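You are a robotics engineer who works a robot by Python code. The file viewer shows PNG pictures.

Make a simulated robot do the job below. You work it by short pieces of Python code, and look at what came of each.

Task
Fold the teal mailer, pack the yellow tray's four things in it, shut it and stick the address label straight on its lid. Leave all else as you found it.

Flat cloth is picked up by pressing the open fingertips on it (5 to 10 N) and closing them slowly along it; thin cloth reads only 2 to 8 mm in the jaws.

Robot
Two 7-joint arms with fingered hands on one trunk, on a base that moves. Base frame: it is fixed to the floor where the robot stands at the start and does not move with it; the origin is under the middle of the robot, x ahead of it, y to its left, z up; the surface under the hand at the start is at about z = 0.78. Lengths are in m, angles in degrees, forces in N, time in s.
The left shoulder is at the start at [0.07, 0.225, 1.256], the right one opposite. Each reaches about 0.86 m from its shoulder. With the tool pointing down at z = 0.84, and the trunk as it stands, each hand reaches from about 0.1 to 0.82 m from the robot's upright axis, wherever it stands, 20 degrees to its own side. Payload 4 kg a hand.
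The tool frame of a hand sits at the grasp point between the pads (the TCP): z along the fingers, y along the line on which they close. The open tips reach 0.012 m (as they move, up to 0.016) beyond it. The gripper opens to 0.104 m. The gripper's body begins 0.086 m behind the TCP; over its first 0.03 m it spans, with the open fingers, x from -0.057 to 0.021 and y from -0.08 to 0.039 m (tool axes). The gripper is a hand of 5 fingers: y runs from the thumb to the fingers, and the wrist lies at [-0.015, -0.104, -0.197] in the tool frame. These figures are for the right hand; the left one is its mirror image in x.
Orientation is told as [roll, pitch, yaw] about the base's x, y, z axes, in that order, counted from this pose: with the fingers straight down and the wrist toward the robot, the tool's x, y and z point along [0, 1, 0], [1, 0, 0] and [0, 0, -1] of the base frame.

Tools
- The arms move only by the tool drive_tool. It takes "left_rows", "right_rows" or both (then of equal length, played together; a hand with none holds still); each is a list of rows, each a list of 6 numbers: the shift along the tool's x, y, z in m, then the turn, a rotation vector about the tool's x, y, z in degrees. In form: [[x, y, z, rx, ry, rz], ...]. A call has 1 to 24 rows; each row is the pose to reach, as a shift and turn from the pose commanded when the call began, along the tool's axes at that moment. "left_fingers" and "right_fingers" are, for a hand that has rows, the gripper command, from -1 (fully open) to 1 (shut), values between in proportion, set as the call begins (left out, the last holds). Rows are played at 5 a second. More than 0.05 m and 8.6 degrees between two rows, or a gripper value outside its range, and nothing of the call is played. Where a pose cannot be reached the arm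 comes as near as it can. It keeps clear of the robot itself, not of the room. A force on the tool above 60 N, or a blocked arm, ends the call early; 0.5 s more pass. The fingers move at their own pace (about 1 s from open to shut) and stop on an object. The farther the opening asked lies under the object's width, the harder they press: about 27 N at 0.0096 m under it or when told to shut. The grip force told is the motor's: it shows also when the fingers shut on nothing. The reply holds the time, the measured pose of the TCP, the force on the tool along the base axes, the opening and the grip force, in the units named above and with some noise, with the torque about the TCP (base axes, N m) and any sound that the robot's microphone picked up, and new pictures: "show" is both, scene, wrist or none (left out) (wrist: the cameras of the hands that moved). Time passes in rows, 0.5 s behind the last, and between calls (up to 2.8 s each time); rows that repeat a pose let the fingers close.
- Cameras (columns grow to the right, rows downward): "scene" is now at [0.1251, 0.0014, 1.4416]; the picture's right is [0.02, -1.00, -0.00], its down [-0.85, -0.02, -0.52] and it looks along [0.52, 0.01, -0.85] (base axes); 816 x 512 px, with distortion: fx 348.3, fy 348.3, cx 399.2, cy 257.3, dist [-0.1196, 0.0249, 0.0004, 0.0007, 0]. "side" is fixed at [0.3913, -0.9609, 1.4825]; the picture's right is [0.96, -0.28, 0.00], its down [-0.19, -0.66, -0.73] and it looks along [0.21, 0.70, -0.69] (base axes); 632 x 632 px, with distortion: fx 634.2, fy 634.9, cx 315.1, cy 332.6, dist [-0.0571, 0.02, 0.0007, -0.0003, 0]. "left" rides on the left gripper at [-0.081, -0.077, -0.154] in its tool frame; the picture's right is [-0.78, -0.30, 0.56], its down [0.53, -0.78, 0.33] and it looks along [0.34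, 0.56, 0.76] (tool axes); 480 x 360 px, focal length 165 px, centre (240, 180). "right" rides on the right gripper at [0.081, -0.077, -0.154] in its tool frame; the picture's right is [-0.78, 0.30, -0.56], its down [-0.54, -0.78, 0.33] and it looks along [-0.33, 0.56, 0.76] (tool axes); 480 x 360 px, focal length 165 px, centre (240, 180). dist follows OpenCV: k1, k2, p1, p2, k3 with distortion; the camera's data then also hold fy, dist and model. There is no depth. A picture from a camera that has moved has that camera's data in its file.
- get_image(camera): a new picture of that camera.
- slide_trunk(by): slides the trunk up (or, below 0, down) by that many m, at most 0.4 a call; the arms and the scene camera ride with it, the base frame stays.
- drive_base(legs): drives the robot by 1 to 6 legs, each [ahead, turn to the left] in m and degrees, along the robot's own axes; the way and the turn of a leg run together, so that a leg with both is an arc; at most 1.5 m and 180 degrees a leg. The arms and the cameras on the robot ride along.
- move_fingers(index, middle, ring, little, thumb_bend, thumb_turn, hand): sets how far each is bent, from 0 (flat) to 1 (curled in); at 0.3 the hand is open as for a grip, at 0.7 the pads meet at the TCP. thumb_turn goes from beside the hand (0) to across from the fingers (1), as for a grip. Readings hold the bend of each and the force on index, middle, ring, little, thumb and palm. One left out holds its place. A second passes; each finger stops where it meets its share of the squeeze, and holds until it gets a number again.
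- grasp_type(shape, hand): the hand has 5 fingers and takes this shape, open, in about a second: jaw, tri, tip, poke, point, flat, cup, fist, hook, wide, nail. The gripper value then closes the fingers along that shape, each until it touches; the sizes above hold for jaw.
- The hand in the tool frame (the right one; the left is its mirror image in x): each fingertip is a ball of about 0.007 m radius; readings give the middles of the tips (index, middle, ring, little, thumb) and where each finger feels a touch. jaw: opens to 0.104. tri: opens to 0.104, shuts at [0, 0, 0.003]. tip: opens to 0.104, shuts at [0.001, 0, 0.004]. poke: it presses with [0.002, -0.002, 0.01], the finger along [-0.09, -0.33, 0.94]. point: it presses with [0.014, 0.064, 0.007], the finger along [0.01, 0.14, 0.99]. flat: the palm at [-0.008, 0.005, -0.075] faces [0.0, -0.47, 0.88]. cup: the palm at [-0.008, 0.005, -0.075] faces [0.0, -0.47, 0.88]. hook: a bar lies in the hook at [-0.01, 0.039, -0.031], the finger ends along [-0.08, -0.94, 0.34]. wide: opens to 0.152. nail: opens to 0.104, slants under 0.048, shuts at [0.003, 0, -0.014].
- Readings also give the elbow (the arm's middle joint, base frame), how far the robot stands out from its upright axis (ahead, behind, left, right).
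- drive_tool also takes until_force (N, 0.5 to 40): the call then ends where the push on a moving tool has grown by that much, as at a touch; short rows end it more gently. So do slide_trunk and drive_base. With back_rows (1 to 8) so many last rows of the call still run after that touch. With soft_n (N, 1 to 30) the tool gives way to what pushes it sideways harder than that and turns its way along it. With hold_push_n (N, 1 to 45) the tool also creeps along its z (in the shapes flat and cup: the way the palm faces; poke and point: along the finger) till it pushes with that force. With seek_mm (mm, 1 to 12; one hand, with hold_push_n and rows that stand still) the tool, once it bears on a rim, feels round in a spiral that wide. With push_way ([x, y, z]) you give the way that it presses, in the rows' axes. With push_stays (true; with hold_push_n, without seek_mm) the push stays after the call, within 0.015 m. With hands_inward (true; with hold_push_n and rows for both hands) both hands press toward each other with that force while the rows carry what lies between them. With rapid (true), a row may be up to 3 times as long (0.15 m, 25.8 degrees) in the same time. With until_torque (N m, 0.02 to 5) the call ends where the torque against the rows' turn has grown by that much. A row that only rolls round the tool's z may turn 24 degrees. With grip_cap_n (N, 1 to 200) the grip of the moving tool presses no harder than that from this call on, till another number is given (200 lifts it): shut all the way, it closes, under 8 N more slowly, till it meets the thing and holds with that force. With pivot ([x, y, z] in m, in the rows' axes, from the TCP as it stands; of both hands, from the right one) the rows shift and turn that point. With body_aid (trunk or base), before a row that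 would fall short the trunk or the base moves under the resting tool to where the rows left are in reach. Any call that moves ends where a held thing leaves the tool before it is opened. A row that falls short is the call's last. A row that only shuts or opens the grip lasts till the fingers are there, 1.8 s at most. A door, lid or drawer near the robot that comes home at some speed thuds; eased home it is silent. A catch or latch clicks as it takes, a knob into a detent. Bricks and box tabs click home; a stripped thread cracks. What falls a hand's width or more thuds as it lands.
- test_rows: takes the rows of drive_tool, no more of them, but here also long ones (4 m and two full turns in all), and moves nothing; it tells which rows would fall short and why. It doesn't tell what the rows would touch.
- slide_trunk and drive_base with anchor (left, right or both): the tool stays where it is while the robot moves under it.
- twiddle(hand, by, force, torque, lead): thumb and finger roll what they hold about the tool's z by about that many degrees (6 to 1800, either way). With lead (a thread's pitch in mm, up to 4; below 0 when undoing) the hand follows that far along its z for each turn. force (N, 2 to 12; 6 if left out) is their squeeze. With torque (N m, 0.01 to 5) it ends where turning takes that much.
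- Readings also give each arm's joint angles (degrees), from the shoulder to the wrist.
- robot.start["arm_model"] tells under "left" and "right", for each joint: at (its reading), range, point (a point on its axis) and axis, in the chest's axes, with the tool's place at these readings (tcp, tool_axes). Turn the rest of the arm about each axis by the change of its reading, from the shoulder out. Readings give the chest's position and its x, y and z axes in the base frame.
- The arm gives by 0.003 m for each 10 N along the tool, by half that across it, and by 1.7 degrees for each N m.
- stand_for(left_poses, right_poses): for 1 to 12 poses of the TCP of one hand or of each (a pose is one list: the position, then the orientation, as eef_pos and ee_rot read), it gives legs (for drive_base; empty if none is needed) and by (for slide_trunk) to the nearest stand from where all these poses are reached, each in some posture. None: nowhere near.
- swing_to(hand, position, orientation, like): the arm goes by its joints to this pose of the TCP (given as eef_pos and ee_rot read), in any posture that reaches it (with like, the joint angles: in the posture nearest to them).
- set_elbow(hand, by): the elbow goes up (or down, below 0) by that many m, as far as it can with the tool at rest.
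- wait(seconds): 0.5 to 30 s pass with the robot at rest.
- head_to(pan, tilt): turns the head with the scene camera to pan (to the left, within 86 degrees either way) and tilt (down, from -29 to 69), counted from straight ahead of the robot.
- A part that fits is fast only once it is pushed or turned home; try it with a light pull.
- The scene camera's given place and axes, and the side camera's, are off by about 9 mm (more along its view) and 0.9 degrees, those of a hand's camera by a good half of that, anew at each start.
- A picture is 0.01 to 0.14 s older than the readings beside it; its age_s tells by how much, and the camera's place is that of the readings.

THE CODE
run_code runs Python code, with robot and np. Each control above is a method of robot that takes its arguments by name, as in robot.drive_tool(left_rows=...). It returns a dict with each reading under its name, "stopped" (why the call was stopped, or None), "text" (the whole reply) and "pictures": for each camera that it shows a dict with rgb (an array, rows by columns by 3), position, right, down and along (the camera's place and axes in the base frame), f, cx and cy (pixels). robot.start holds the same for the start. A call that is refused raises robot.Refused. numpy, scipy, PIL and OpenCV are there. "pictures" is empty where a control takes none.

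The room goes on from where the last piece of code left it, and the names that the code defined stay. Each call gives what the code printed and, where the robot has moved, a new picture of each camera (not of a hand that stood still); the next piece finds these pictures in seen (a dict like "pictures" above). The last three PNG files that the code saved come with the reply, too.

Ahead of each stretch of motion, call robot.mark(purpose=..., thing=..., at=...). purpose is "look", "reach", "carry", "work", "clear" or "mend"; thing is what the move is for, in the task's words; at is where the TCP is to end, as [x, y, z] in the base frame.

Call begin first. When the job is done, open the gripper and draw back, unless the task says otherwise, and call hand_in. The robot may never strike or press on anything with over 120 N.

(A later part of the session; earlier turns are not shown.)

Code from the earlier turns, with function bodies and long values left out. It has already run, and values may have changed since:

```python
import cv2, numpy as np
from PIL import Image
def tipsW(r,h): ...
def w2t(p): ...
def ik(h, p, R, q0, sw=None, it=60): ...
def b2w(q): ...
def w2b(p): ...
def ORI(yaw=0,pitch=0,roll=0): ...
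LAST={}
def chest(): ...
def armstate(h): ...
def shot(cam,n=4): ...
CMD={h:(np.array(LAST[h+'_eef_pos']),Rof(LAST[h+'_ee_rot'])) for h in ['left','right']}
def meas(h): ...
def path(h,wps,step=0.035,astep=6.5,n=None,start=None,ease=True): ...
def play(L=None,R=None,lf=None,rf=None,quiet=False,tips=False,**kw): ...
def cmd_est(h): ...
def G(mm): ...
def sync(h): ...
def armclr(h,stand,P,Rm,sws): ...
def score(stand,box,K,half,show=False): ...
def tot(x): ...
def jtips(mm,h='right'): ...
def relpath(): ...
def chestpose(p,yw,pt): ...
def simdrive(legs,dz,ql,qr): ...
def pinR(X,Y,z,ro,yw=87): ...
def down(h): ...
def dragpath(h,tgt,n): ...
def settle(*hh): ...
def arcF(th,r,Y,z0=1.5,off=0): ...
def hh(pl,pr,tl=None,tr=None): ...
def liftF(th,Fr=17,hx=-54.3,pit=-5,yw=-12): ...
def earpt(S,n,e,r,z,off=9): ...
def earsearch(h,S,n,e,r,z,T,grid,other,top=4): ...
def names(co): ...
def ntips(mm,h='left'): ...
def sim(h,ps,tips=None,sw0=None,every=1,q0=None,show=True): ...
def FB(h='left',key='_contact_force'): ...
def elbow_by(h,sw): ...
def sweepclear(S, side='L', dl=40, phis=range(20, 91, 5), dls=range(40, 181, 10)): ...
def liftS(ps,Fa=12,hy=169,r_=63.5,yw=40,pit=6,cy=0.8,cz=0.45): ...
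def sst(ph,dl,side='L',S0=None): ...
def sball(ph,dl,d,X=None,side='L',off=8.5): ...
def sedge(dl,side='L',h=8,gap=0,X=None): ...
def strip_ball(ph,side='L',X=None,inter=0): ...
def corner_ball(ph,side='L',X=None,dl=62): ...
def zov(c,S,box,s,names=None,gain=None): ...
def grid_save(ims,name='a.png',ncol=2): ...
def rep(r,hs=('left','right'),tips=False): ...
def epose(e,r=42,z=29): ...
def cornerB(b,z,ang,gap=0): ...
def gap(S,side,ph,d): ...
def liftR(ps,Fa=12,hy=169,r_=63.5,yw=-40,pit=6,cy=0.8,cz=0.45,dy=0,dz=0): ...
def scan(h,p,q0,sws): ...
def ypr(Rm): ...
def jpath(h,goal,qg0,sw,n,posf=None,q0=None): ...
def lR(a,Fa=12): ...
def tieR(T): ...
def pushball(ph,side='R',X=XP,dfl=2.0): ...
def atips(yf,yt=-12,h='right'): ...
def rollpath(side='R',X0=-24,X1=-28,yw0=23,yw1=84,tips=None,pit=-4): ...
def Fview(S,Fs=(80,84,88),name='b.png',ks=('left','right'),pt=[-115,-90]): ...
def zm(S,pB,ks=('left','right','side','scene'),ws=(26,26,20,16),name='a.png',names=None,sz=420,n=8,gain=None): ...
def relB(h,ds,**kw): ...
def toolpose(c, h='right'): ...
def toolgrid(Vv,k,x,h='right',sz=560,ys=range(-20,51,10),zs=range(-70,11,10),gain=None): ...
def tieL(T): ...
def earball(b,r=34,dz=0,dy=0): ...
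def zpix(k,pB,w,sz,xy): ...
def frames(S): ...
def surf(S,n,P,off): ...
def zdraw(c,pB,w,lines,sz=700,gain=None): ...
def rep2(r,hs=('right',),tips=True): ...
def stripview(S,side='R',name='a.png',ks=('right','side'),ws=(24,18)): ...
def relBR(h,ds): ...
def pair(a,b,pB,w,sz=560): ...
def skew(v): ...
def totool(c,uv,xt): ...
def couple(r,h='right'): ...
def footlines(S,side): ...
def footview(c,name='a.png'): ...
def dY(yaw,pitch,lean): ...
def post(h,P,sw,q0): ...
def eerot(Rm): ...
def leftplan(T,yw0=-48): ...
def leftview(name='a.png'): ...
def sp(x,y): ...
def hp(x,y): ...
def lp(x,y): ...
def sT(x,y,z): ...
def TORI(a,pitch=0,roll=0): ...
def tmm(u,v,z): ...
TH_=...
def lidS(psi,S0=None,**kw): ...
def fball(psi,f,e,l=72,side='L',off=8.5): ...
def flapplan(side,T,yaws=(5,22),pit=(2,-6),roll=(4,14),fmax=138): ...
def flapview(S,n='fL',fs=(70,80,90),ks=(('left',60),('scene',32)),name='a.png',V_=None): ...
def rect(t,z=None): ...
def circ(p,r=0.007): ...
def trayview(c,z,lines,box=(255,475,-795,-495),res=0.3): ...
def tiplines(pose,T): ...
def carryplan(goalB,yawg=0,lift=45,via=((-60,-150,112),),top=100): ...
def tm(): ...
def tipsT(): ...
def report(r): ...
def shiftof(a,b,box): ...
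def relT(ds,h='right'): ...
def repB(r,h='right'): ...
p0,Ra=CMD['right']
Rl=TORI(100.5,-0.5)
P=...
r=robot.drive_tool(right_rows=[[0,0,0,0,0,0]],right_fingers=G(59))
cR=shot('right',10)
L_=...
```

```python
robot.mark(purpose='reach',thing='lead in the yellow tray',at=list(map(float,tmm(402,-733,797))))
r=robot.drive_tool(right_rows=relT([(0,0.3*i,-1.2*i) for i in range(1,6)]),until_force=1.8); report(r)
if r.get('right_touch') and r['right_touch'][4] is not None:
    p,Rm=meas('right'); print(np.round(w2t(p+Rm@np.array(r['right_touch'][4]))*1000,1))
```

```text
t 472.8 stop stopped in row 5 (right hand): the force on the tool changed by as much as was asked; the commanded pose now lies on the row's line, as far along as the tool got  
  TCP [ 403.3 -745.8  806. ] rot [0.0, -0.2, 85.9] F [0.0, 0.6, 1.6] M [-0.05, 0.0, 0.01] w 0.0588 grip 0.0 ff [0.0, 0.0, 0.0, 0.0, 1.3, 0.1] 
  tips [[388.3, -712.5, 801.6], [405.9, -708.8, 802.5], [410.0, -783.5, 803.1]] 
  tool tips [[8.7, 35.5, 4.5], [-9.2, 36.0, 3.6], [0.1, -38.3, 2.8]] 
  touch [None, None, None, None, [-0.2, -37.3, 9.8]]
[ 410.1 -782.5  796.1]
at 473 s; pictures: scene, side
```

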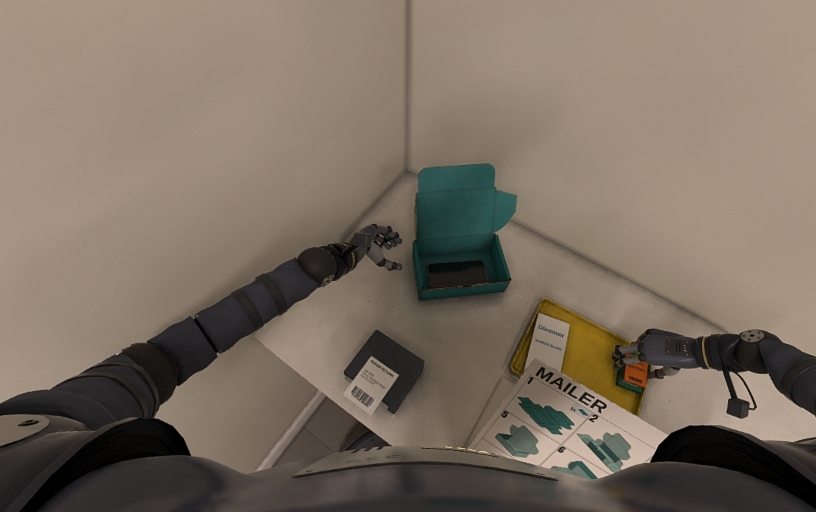

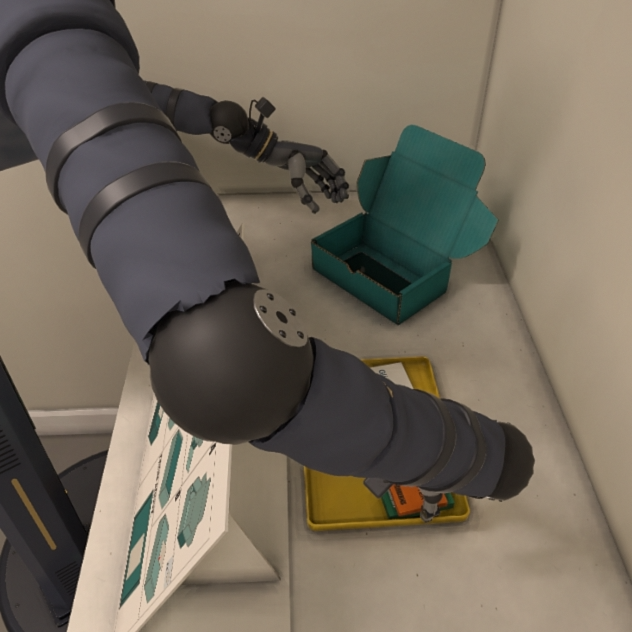

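```python
rw=[[0,y/1000,-z/1000,0,0,0] for y,z in ((0,1.8),(4,2.0),(7.5,1.0),(11,-0.6),(15,-2),(18,-3.5),(18.5,-6),(17,-9),(16.5,-12))]
r=robot.drive_tool(right_rows=rw,until_force=4.0); report(r)
cR=shot('right',10)
L_=[(rect(TH_['lead']),(255,0,0))]+[(circ(np.r_[p[:2],0.7975],0.0075),(0,255,255)) for p in tipsW(LAST,'right')[[0,1,4]]]
Image.fromarray(trayview(cR,797.5,L_,box=(300,480,-800,-670),res=0.2)).save('a.png')
cS=shot('side',6); Image.fromarray(zov(cS,None,(360,450,480,540),7,gain=1.6)).save('b.png')
```

```text
t 474.8 stop stopped in row 8 (right hand): the force on the tool changed by as much as was asked; the commanded pose now lies on the row's line, as far along as the tool got  
  TCP [ 401.1 -730.7  804.9] rot [0.0, 0.0, 85.7] F [-0.3, -2.4, 3.5] M [-0.1, 0.04, 0.0] w 0.061 grip 0.1 ff [0.1, 0.0, 0.0, 0.0, 3.3, 0.1] 
  tips [[386.3, -697.3, 800.4], [403.9, -693.6, 801.3], [407.9, -769.2, 801.2]] 
  tool tips [[8.7, 35.5, 4.5], [-9.2, 36.0, 3.6], [0.1, -39.1, 3.7]] 
  touch [None, None, None, None, [0.1, -34.7, 9.2]]
at 475 s; pictures: scene, right, side, a.png, b.png
```

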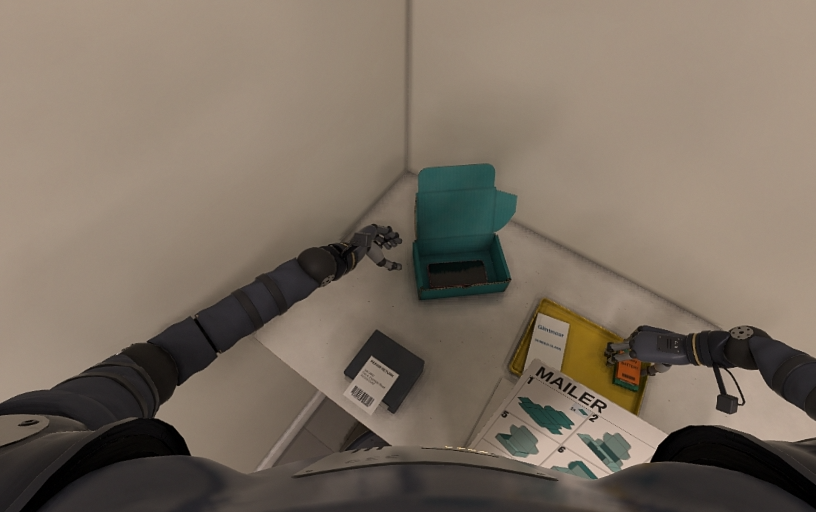

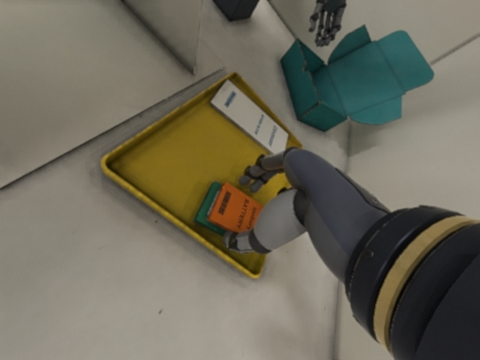

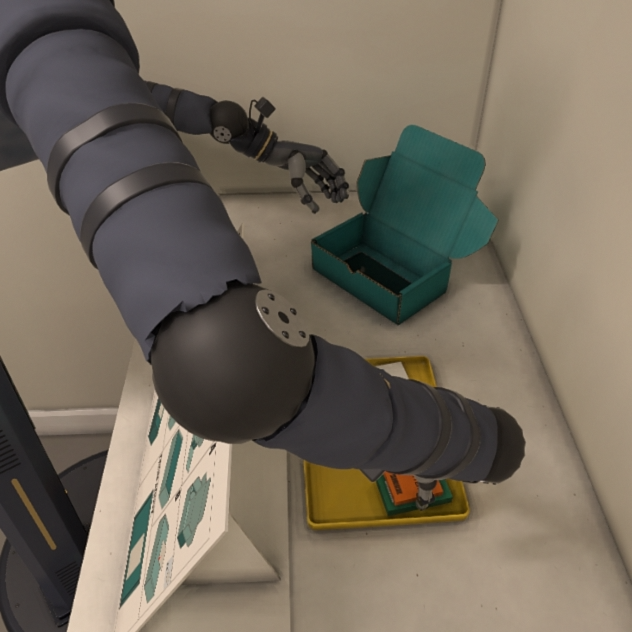

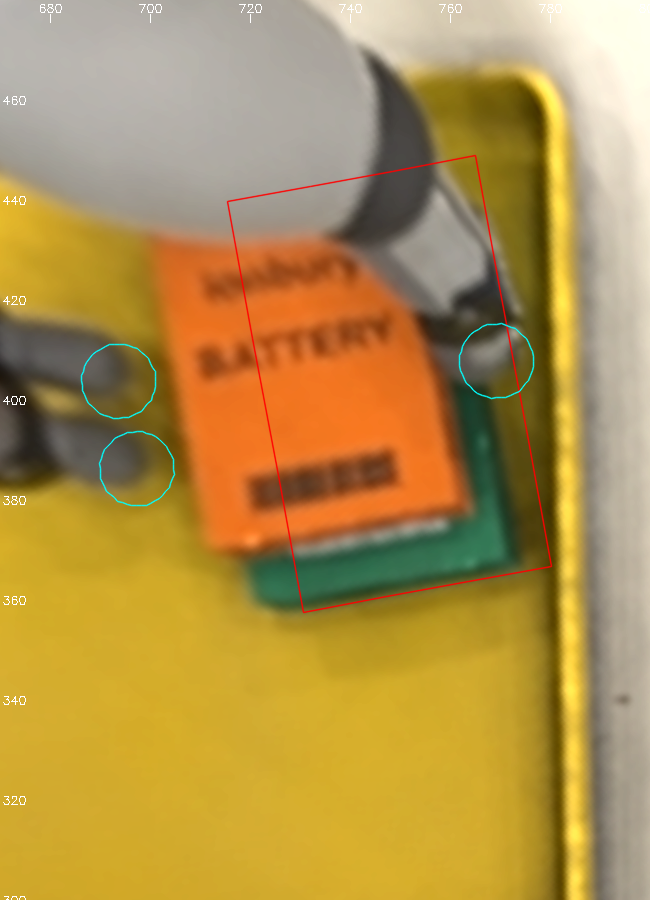

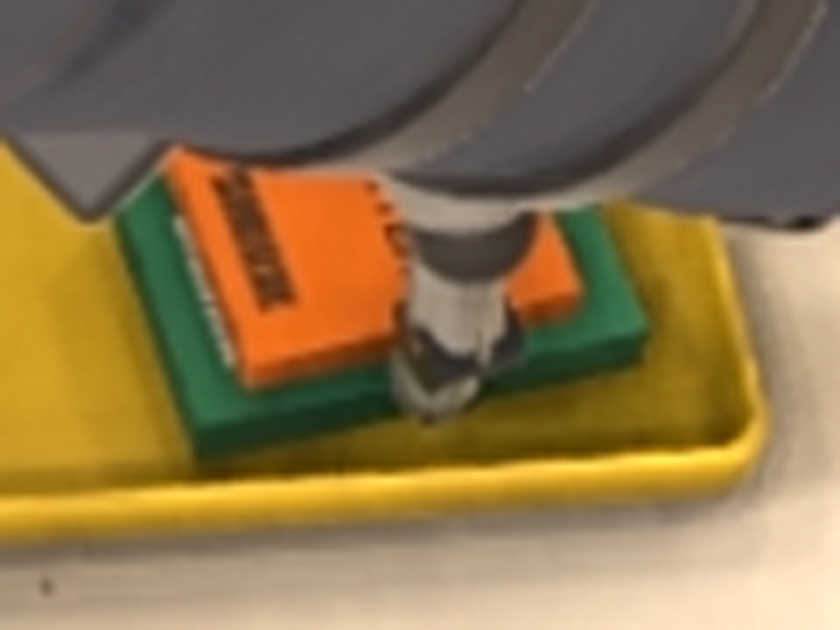

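```python
rw=[[0,y/1000,-z/1000,0,0,0] for y,z in ((1,1.2),(4,1.2),(6.5,1.0),(2,1.0),(-1,0),(-1.5,-3),(-1.5,-6),(-1.5,-9),(-1.5,-12))]
r=robot.drive_tool(right_rows=rw,until_force=6.0); report(r)
cR=shot('right',10)
L_=[(rect(TH_['lead']),(255,0,0))]+[(circ(np.r_[p[:2],0.796],0.0075),(0,255,255)) for p in tipsW(LAST,'right')[[0,1,4]]]
Image.fromarray(trayview(cR,796,L_,box=(300,480,-800,-670),res=0.2)).save('a.png')
cS=shot('side',6); Image.fromarray(zov(cS,None,(360,450,480,540),7,gain=1.6)).save('b.png')
```

```text
t 477.5 stop stopped in row 9 (right hand): the force on the tool changed by as much as was asked; the commanded pose now lies on the row's line, as far along as the tool got  
  TCP [ 404.1 -730.2  794.6] rot [-0.2, -0.4, 85.8] F [0.2, 0.2, 1.5] M [0.01, 0.03, -0.04] w 0.0584 grip 0.2 ff [0.7, 0.0, 0.0, 0.1, 0.3, 0.1] 
  tips [[390.0, -695.8, 791.4], [406.8, -693.2, 791.3], [411.5, -766.7, 791.0]] 
  tool tips [[7.8, 36.4, 3.4], [-9.2, 36.0, 3.6], [-0.8, -37.2, 3.3]] 
  touch [[11.8, 38.9, 12.2], None, None, None, None]
at 478 s; pictures: scene, right, side, a.png, b.png
```

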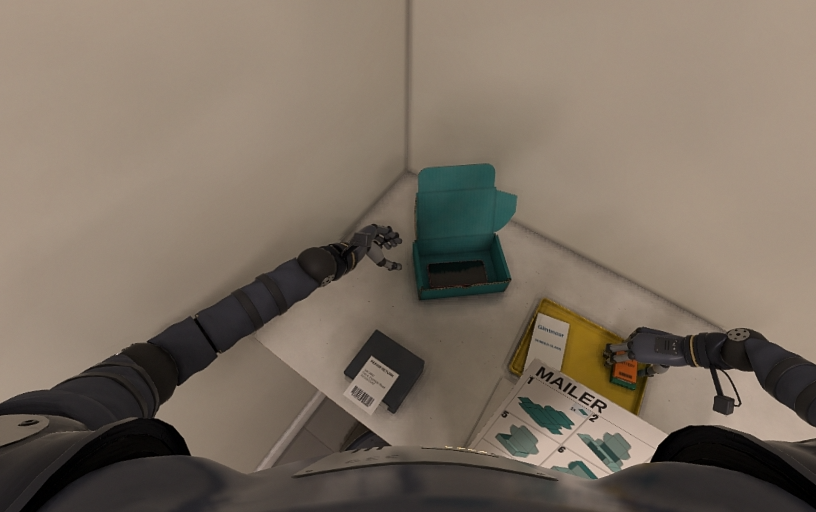

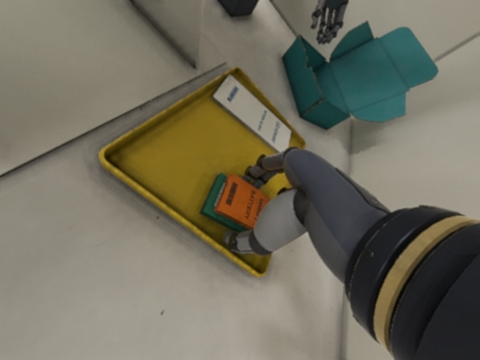

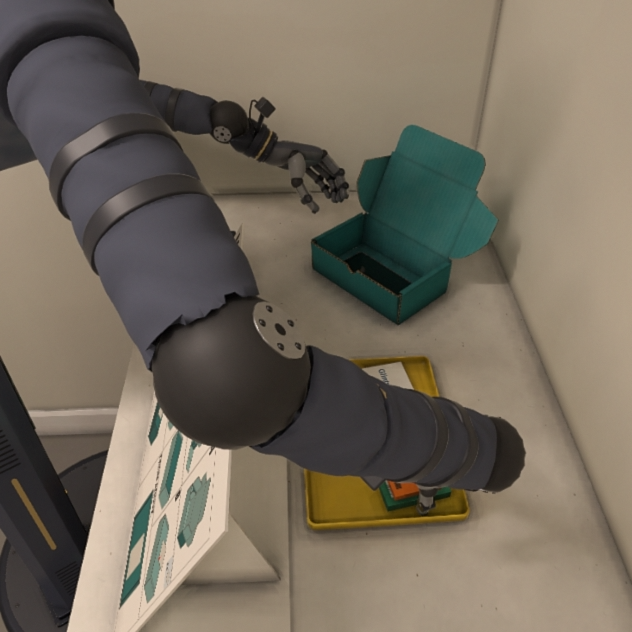

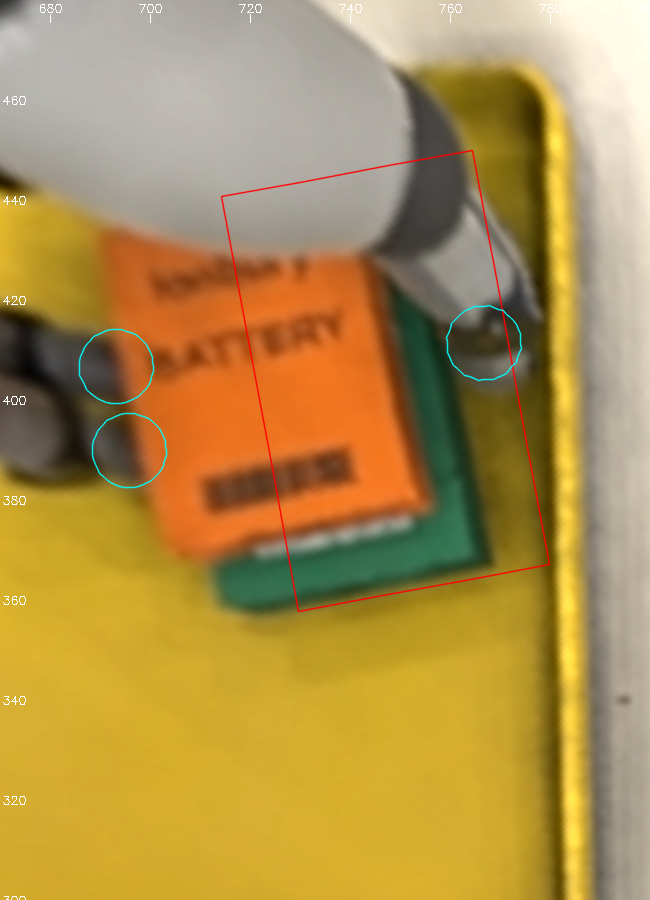

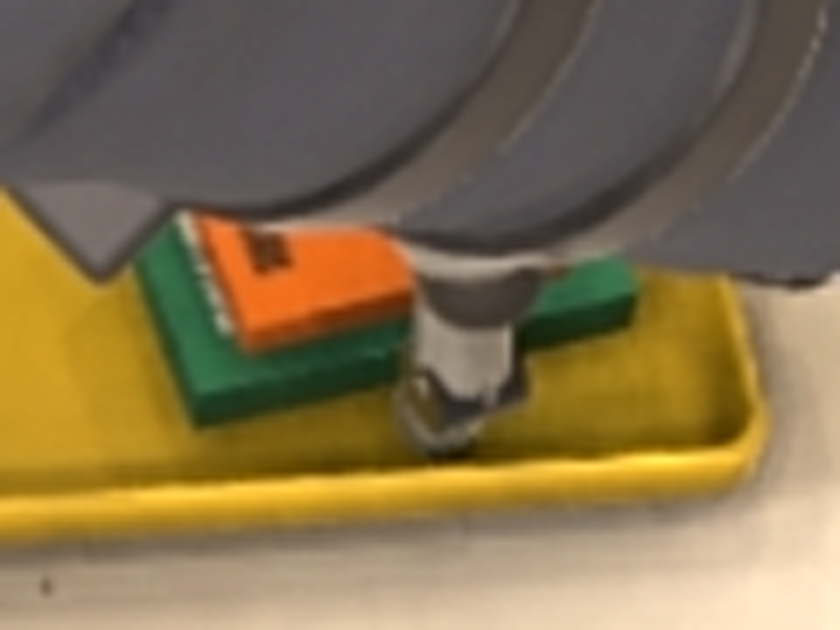

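```python
r=robot.drive_tool(right_rows=[[0.001,-0.001,0.0008,0,0,0]]*2,right_fingers=1.0,grip_cap_n=18); report(r)
if sum(LAST['right_finger forces'][:2])<10: r=robot.wait(seconds=0.5); report(r)
cR=shot('right',10); cS=shot('side',6)
Image.fromarray(np.hstack([zov(cR,None,(180,140,300,260),6,gain=2.2),zov(cS,None,(360,430,480,550),6,gain=1.6)])).save('a.png')
```

```text
t 478.4 stop None  
  TCP [ 401.2 -731.   795.4] rot [-0.1, -0.4, 85.8] F [0.7, 1.6, 6.1] M [0.08, 0.04, -0.04] w 0.0505 grip 6.0 ff [3.8, 0.1, 0.0, 0.0, 1.8, 0.1] 
  tips [[386.7, -702.1, 792.1], [404.5, -697.6, 791.8], [407.1, -765.6, 792.6]] 
  tool tips [[9.2, 31.0, 3.5], [-9.2, 32.2, 3.8], [0.3, -35.1, 2.6]] 
  touch [[11.9, 31.6, 11.1], None, None, None, [2.0, -35.5, 8.1]]
t 478.9 stop None  
  TCP [ 402.5 -732.6  795.9] rot [-0.2, -0.2, 85.7] F [0.5, -0.5, 5.3] M [-0.03, 0.03, -0.02] w 0.0455 grip 18.0 ff [9.9, 7.3, 0.0, 0.1, 17.9, 0.0] 
  tips [[387.9, -705.0, 792.4], [405.3, -701.8, 792.0], [407.9, -764.0, 793.0]] 
  tool tips [[9.6, 29.7, 3.6], [-8.1, 29.8, 4.0], [0.2, -31.9, 2.8]] 
  touch [[9.8, 26.2, 6.4], [-7.8, 24.9, 4.3], None, None, [0.4, -29.2, 4.1]]
at 479 s; pictures: scene, right, side, a.png
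```

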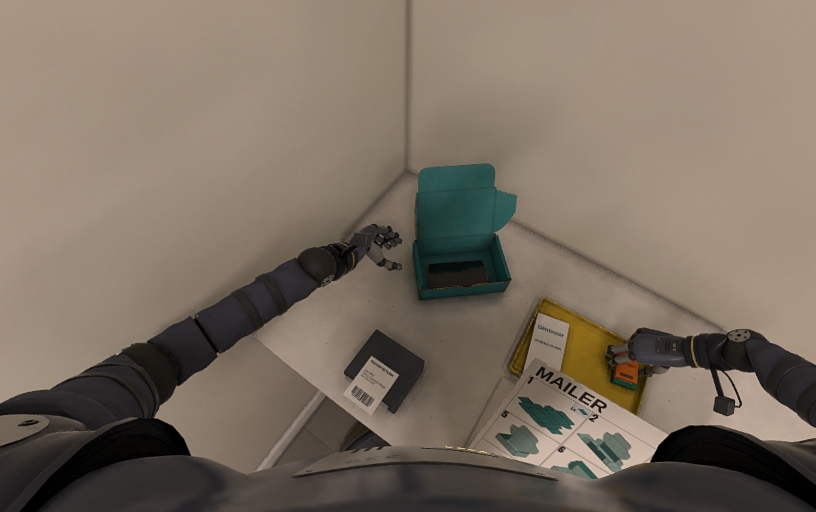

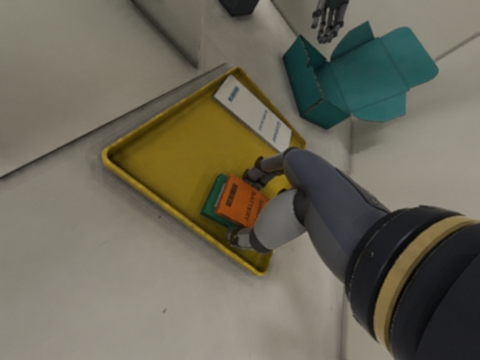

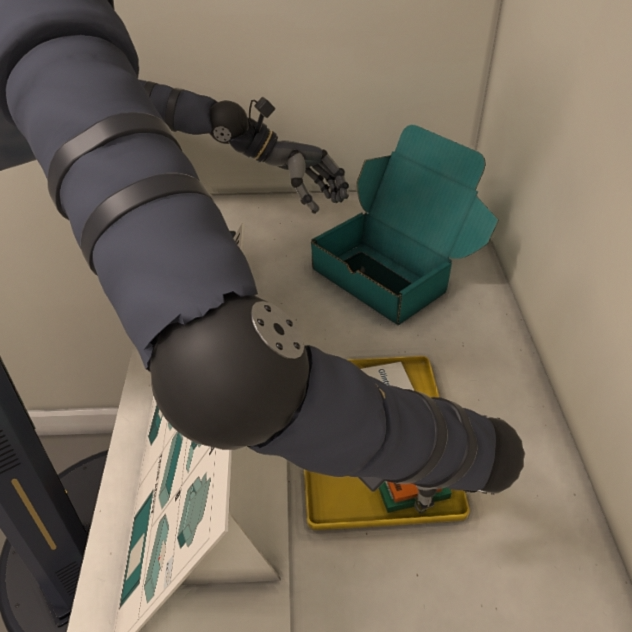

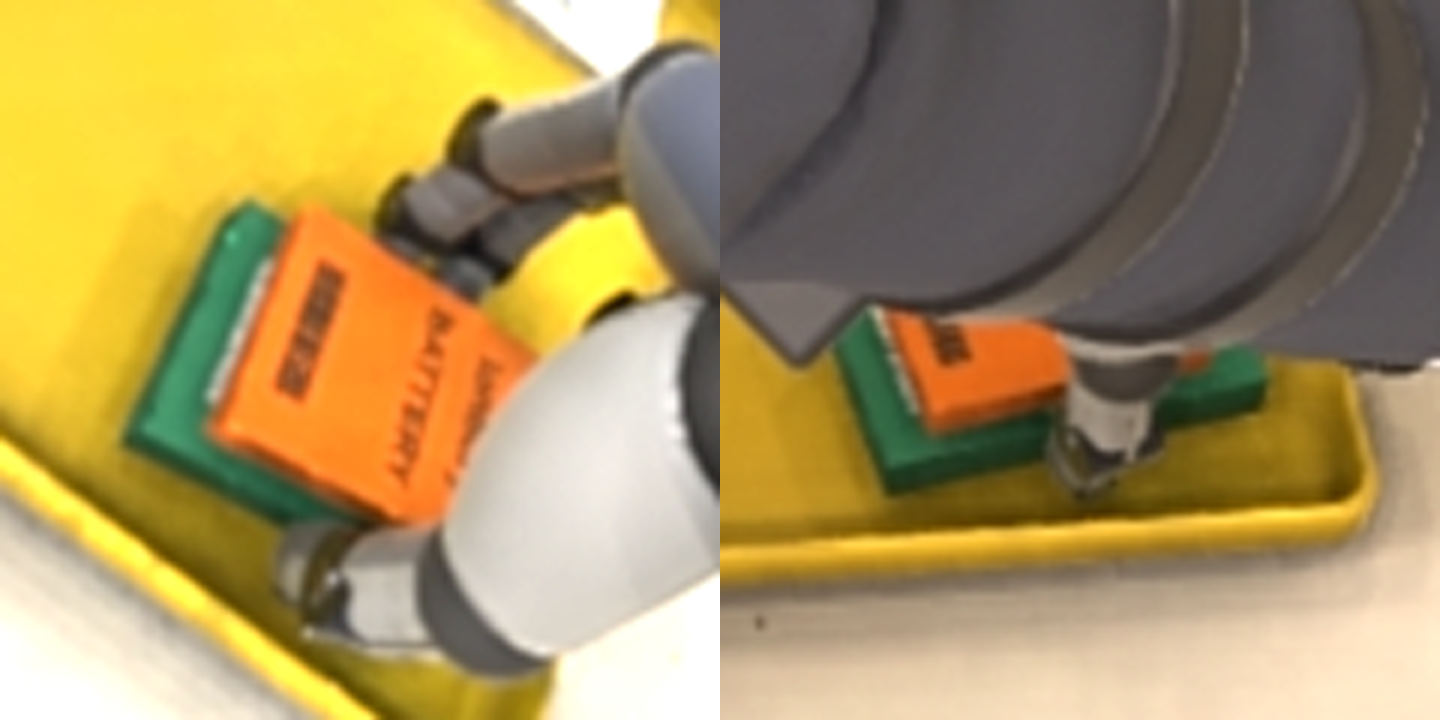

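```python
CMD['right']=(np.array(LAST['right_eef_pos'])-[0,0,0.003],meas('right')[1]); p0,Ra=CMD['right']; y0=ypr(Ra)[0]; print(w2b(p0),y0,LAST['right_joint angles'],armstate('right'))
P=[(p0+[0,0,z],Ra) for z in (0.004,0.012)]
wp=[(p0+[0,0,0.036],ORI(y0-1,-0.5,0)),(b2w((-215,-268,88)),ORI(y0*0.88,-0.5,0)),(b2w((-130,-195,104)),ORI(y0*0.66,-0.5,0)),(b2w((-50,-90,106)),ORI(y0*0.28,-0.5)),(b2w((-8,-5,96)),ORI(0,-0.5)),(b2w((-4,0,76)),ORI(0,-0.5))]
P+=path('right',wp,step=0.033,astep=5,start=P[-1])
o=sim('right',P+[(b2w((-4,0,24)),ORI(0,-0.5))],every=3); print(len(P))
```

```text
[-284.6420887  -325.41319598   12.9       ] 59.8 [-13.4, 66.5, -24.5, 73.3, 124.2, -49.3, -109.2] (np.float64(109.17279439171499), {'wall': 584, 'back': 157, 'board': 79, 'disp': 499})
   0 [-285. -325.   17.] e0.000 q [-13, 66, -24, 73, 124, -49, -109] sw109 arm ('board', 79) hand ('board', 128)
   3 [-279. -321.   60.] e0.000 q [-21, 74, -20, 82, 130, -45, -105] sw115 arm ('board', 113) hand ('board', 109)
   6 [-217. -270.   87.] e0.000 q [-8, 74, -28, 92, 116, -39, -82] sw105 arm ('board', 126) hand ('board', 110)
   9 [-147. -212.  102.] e0.000 q [8, 68, -38, 97, 91, -35, -46] sw92 arm ('board', 121) hand ('board', 112)
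   12 [ -88. -146.  105.] e0.000 q [16, 56, -42, 100, 57, -40, -5] sw76 arm ('board', 87) hand ('board', 99)
   15 [-45. -80. 106.] e0.000 q [18, 41, -40, 101, 31, -53, 19] sw57 arm ('board', 33) hand ('board', 120)
   18 [-14. -17. 100.] e0.000 q [21, 26, -41, 96, 13, -62, 33] sw42 arm ('board', -6) hand ('board', 134)
   21 [-4.  0. 24.] e0.000 q [20, 19, -43, 81, 5, -52, 38] sw37 arm ('board', -34) hand ('board', 145)
21
at 479 s; pictures: none, as the robot has not moved
```

```python
cp_,Rc_=chest()
print('elbow_by',[ (s,round(elbow_by('right',s),3)) for s in (120,125,130,135)])
for s in (125,130,135):
    o=sim('right',P+[(b2w((-4,0,24)),ORI(0,-0.5))],sw0=s,show=False)
    print(s,'max e %.3f'%max(a[0] for a in o),'q5max',round(max(a[1][4] for a in o)),'end sw',round(o[-1][2]),'min board',min(a[3]['board'] for a in o),np.round(o[0][1]))
q0,_=ik('right',Rc_.T@(P[3][0]-cp_),Rc_.T@P[3][1],np.array(LAST['right_joint angles']))
J,t,qg=jpath('right',(b2w((-8,-5,100)),ORI(0,-0.5)),[35,31,-65,93,14,-60,56],65,10,q0=q0)
for p,Rm in J: print(np.round(w2b(p)),ypr(Rm))
```

```text
elbow_by [(120, 0.019), (125, 0.029), (130, 0.038), (135, 0.046)]
125 max e 0.000 q5max 147 end sw 54 min board 18 [   3.   74.  -53.   73.  143.  -42. -119.]
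130 max e 0.000 q5max 151 end sw 62 min board 45 [  13.   75.  -66.   73.  150.  -41. -123.]
135 max e 0.000 q5max 157 end sw 71 min board 68 [  24.   76.  -81.   73.  157.  -39. -127.]
[-286. -293.   44.] [54.6  1.7  6.5]
[-288. -264.   29.] [51.6  5.2 12.2]
[-282. -231.   15.] [48.4 10.1 16.6]
[-265. -197.    5.] [44.2 15.8 18.5]
[-236. -163.    0.] [38.  20.9 16.8]
[-194. -130.    3.] [29.4 23.2 11.7]
[-145.  -97.   16.] [19.9 21.3  5.6]
[-96. -66.  37.] [11.6 15.8  1.1]
[-50. -36.  65.] [ 5.1  8.2 -0.7]
[ -8.  -5. 100.] [ 0.  -0.5  0. ]
at 479 s; pictures: none, as the robot has not moved
```

```python
robot.mark(purpose='carry',thing='lead and battery',at=list(map(float,b2w((-4,0,24)))))
r=robot.set_elbow(hand='right',by=0.04); report(r); print(LAST['right_joint angles'],armstate('right'))
CMD['right']=cmd_est('right'); p0,Ra=CMD['right']; y0=ypr(Ra)[0]
P=[(p0+[0,0,z],Ra) for z in (0.004,0.012)]
wp=[(p0+[0,0,0.036],ORI(y0-1,-0.5,0)),(b2w((-215,-268,88)),ORI(y0*0.88,-0.5,0)),(b2w((-130,-195,104)),ORI(y0*0.66,-0.5,0)),(b2w((-50,-90,106)),ORI(y0*0.28,-0.5)),(b2w((-8,-5,96)),ORI(0,-0.5)),(b2w((-4,0,76)),ORI(0,-0.5))]
P+=path('right',wp,step=0.033,astep=5,start=P[-1])
o=sim('right',P+[(b2w((-4,0,24)),ORI(0,-0.5))],every=3); print(len(P))
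```

```text
t 480.1 stop None  
  TCP [ 402.2 -732.2  795.9] rot [-0.2, -0.1, 85.8] F [-0.2, 0.8, 5.5] M [-0.04, 0.05, -0.02] w 0.0438 grip 18.1 ff [10.7, 8.7, 0.0, 0.1, 20.7, 0.0] 
  tips [[387.5, -704.6, 792.3], [404.4, -702.6, 791.8], [407.7, -763.6, 793.0]] 
  tool tips [[9.6, 29.7, 3.6], [-7.4, 28.7, 4.2], [0.2, -31.9, 2.8]] 
  touch [[9.2, 25.2, 4.6], [-8.5, 25.1, 4.3], None, None, [0.7, -29.2, 5.3]]
[4.5, 74.0, -54.9, 73.5, 144.1, -41.9, -119.0] (np.float64(125.70657196717072), {'wall': 584, 'back': 158, 'board': 109, 'disp': 498})
   0 [-285. -325.   18.] e0.000 q [4, 74, -55, 74, 144, -42, -119] sw125 arm ('board', 111) hand ('board', 127)
   3 [-279. -321.   62.] e0.000 q [3, 82, -54, 83, 147, -39, -115] sw128 arm ('board', 136) hand ('board', 108)
   6 [-216. -269.   88.] e0.000 q [14, 80, -56, 92, 129, -32, -88] sw116 arm ('board', 147) hand ('board', 111)
   9 [-147. -212.  103.] e0.000 q [28, 73, -64, 97, 99, -27, -47] sw103 arm ('board', 150) hand ('board', 112)
   12 [ -87. -146.  105.] e0.000 q [33, 62, -66, 101, 56, -31, 6] sw90 arm ('board', 136) hand ('board', 99)
   15 [-45. -80. 106.] e0.000 q [31, 48, -60, 101, 32, -46, 33] sw73 arm ('board', 96) hand ('board', 120)
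   18 [-14. -17. 100.] e0.000 q [31, 34, -58, 96, 17, -59, 47] sw58 arm ('board', 57) hand ('board', 134)
   21 [-4.  0. 24.] e0.000 q [29, 26, -60, 81, 9, -51, 52] sw54 arm ('board', 21) hand ('board', 145)
21
at 480 s; pictures: scene, side
```

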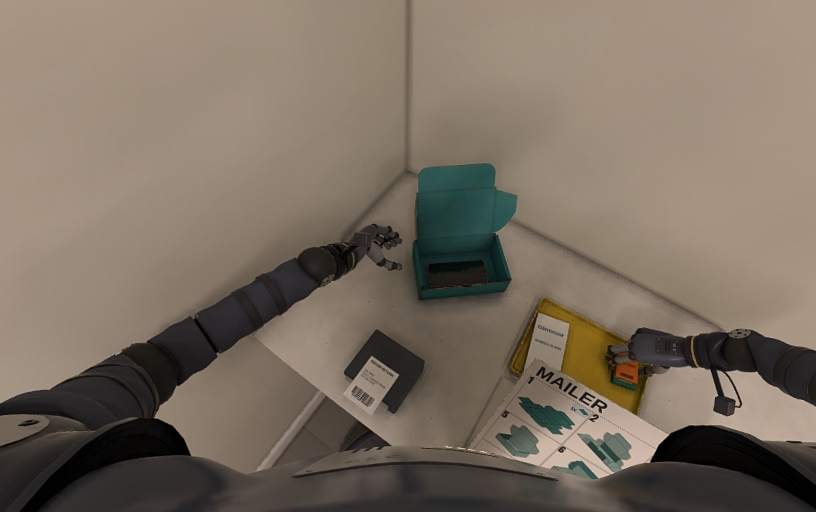

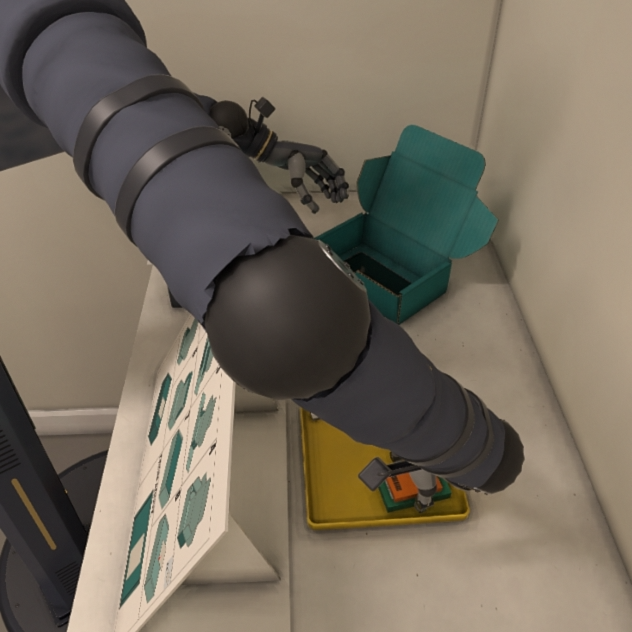

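```python
P=[(p0+[0,0,z],Ra) for z in (0.004,0.012)]
YE=8
wp=[(p0+[0,0,0.036],ORI(y0-1,-0.3,0)),(b2w((-215,-268,88)),ORI(y0*0.9,-0.3,0)),(b2w((-130,-195,104)),ORI(YE+(y0-YE)*0.66,-0.3,0)),(b2w((-50,-90,106)),ORI(YE+(y0-YE)*0.28,-0.3)),(b2w((-8,-5,96)),ORI(YE,-0.3)),(b2w((-4,0,76)),ORI(YE,-0.3))]
P+=path('right',wp,step=0.033,astep=5,start=P[-1])
o=sim('right',P+[(b2w((-4,0,24)),ORI(YE,-0.5))],every=30); print(len(P))
r=play(R=P,quiet=True); repB(r)
cR=shot('right',6); cL=shot('left',6)
Image.fromarray(np.hstack([zov(cR,None,(110,80,350,320),3.2,gain=3.0),zov(cL,None,(220,90,460,330),3.2,gain=2.6)])).save('a.png')
```

```text
0 [-285. -325.   18.] e0.000 q [4, 74, -55, 74, 144, -42, -119] sw125 arm ('board', 111) hand ('board', 127)
   20 [-4.  0. 24.] e0.000 q [30, 28, -61, 81, 15, -46, 44] sw57 arm ('board', 33) hand ('board', 147)
20
t 484.6 stop None  [] 
  TCP B [-6.1  1.4 75.8] ypr [ 8.1 -0.2  0.1] F [-0.59  0.84 -1.  ] w 0.0428 grip 18.3 ff [8.4, 8.4, 0.0, 0.1, 16.7, 0.1] sw 58 ('board', 51) 
  tips B [[21.9, 15.1, 72.3], [24.1, -3.6, 71.2], [-37.7, -2.0, 72.8]] 
  touch [[9.3, 25.1, 4.1], [-7.9, 24.7, 3.8], None, None, [1.2, -26.5, 2.9]]
at 485 s; pictures: scene, right, side, a.png
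```

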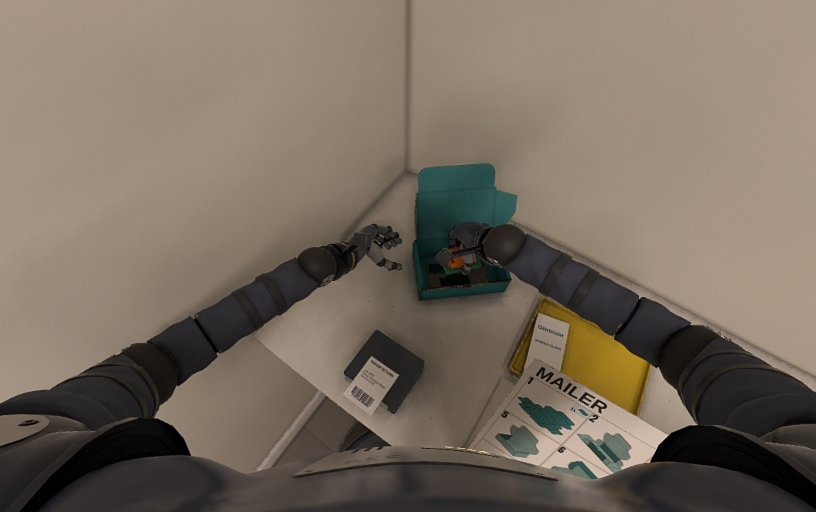

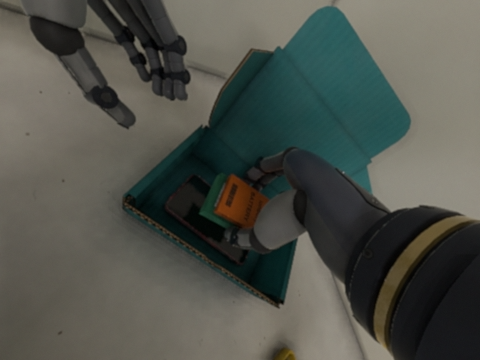

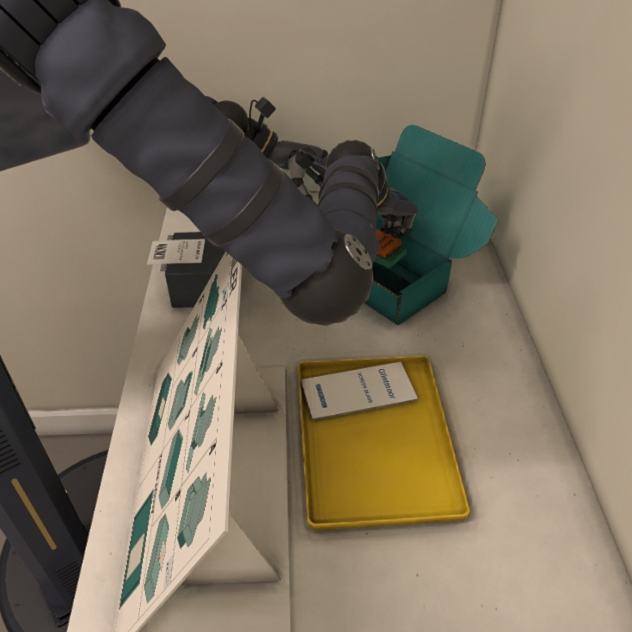

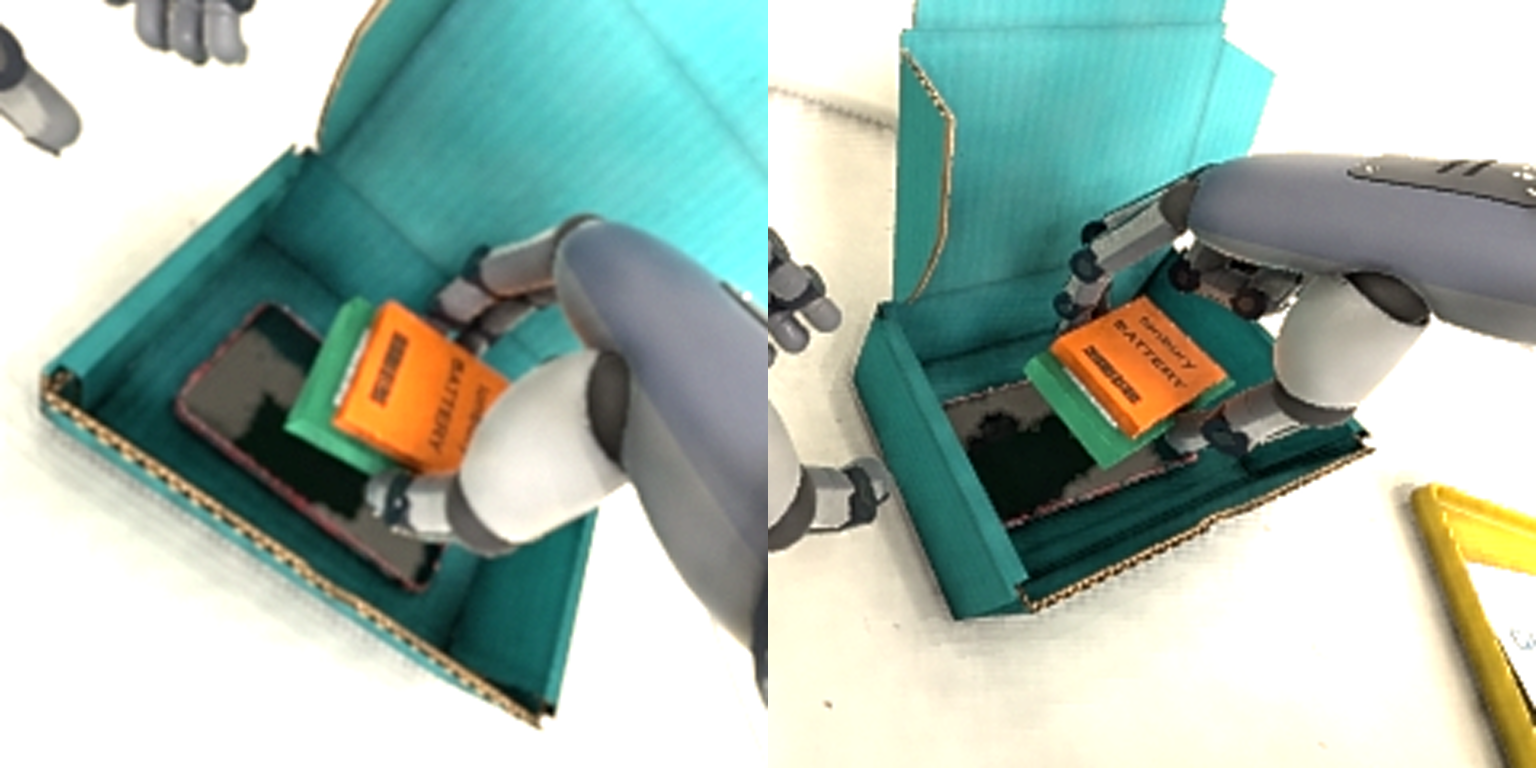

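```python
sync('right')
P=path('right',[(b2w((-5,0,28)),ORI(6,-0.3))],step=0.018)
o=sim('right',P,every=9)
r=play(R=P,quiet=True); repB(r)
if not r['stopped'] and abs(FB('right')[2]+0.8)<1.5:
    r=robot.drive_tool(right_rows=[[0,0,0.002*i,0,0,0] for i in range(1,6)],until_force=2.0); repB(r)
    if r['stopped'] and w2b(LAST['right_eef_pos'])[2]<27:
        r=robot.drive_tool(right_rows=[[0,0,0,0,0,0]],right_fingers=G(68)); repB(r)
cR=shot('right',6); cL=shot('left',6)
Image.fromarray(np.hstack([zov(cR,None,(110,80,350,320),3.2,gain=3.0),zov(cL,None,(220,90,460,330),3.2,gain=2.6)])).save('a.png')
```

```text
0 [-6.  1. 65.] e0.000 q [31, 30, -60, 89, 17, -53, 44] sw57 arm ('board', 46) hand ('board', 141)
   3 [-5.  0. 28.] e0.000 q [29, 27, -60, 82, 13, -48, 45] sw56 arm ('board', 30) hand ('board', 145)
t 485.8 stop None  [] 
  TCP B [-3.7  1.1 29.3] ypr [ 5.9 -0.5  0.1] F [0.4  0.36 0.2 ] w 0.0432 grip 18.1 ff [8.4, 9.0, 0.0, 0.0, 17.3, 0.1] sw 56 ('board', 28) 
  tips B [[24.8, 13.7, 26.0], [26.3, -5.2, 24.8], [-35.3, -2.2, 26.3]] 
  touch [[9.1, 25.5, 4.8], [-8.9, 24.4, 4.0], None, None, [0.0, -27.2, 2.9]]
t 487.1 stop stopped in row 4 (right hand): the force on the tool changed by as much as was asked; the commanded pose now lies on the row's line, as far along as the tool got  [] 
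  TCP B [-4.1  0.1 23.7] ypr [ 5.9 -0.5  0. ] F [-1.61 -0.11  0.3 ] w 0.0432 grip 17.8 ff [8.5, 9.2, 0.0, 0.0, 18.0, 0.0] sw 56 ('board', 26) 
  tips B [[24.5, 12.7, 20.4], [25.9, -6.1, 19.3], [-35.6, -3.1, 20.7]] 
  touch [[8.9, 23.8, 3.7], [-8.6, 24.8, 4.0], None, None, [-0.1, -26.9, 2.8]]
t 488.6 stop None  [] 
  TCP B [-4.  -0.1 23.5] ypr [ 5.9 -0.6  0. ] F [-0.4  -0.36 -0.3 ] w 0.0695 grip 0.0 ff [0.1, 1.0, 0.0, 0.0, 0.0, 0.0] sw 56 ('board', 26) 
  tips B [[35.8, 13.1, 19.7], [37.6, -3.6, 19.9], [-46.2, -4.6, 20.7]] 
  touch [None, [-10.9, 67.4, -35.8], None, None, None]
at 489 s; pictures: scene, right, side, a.png
```

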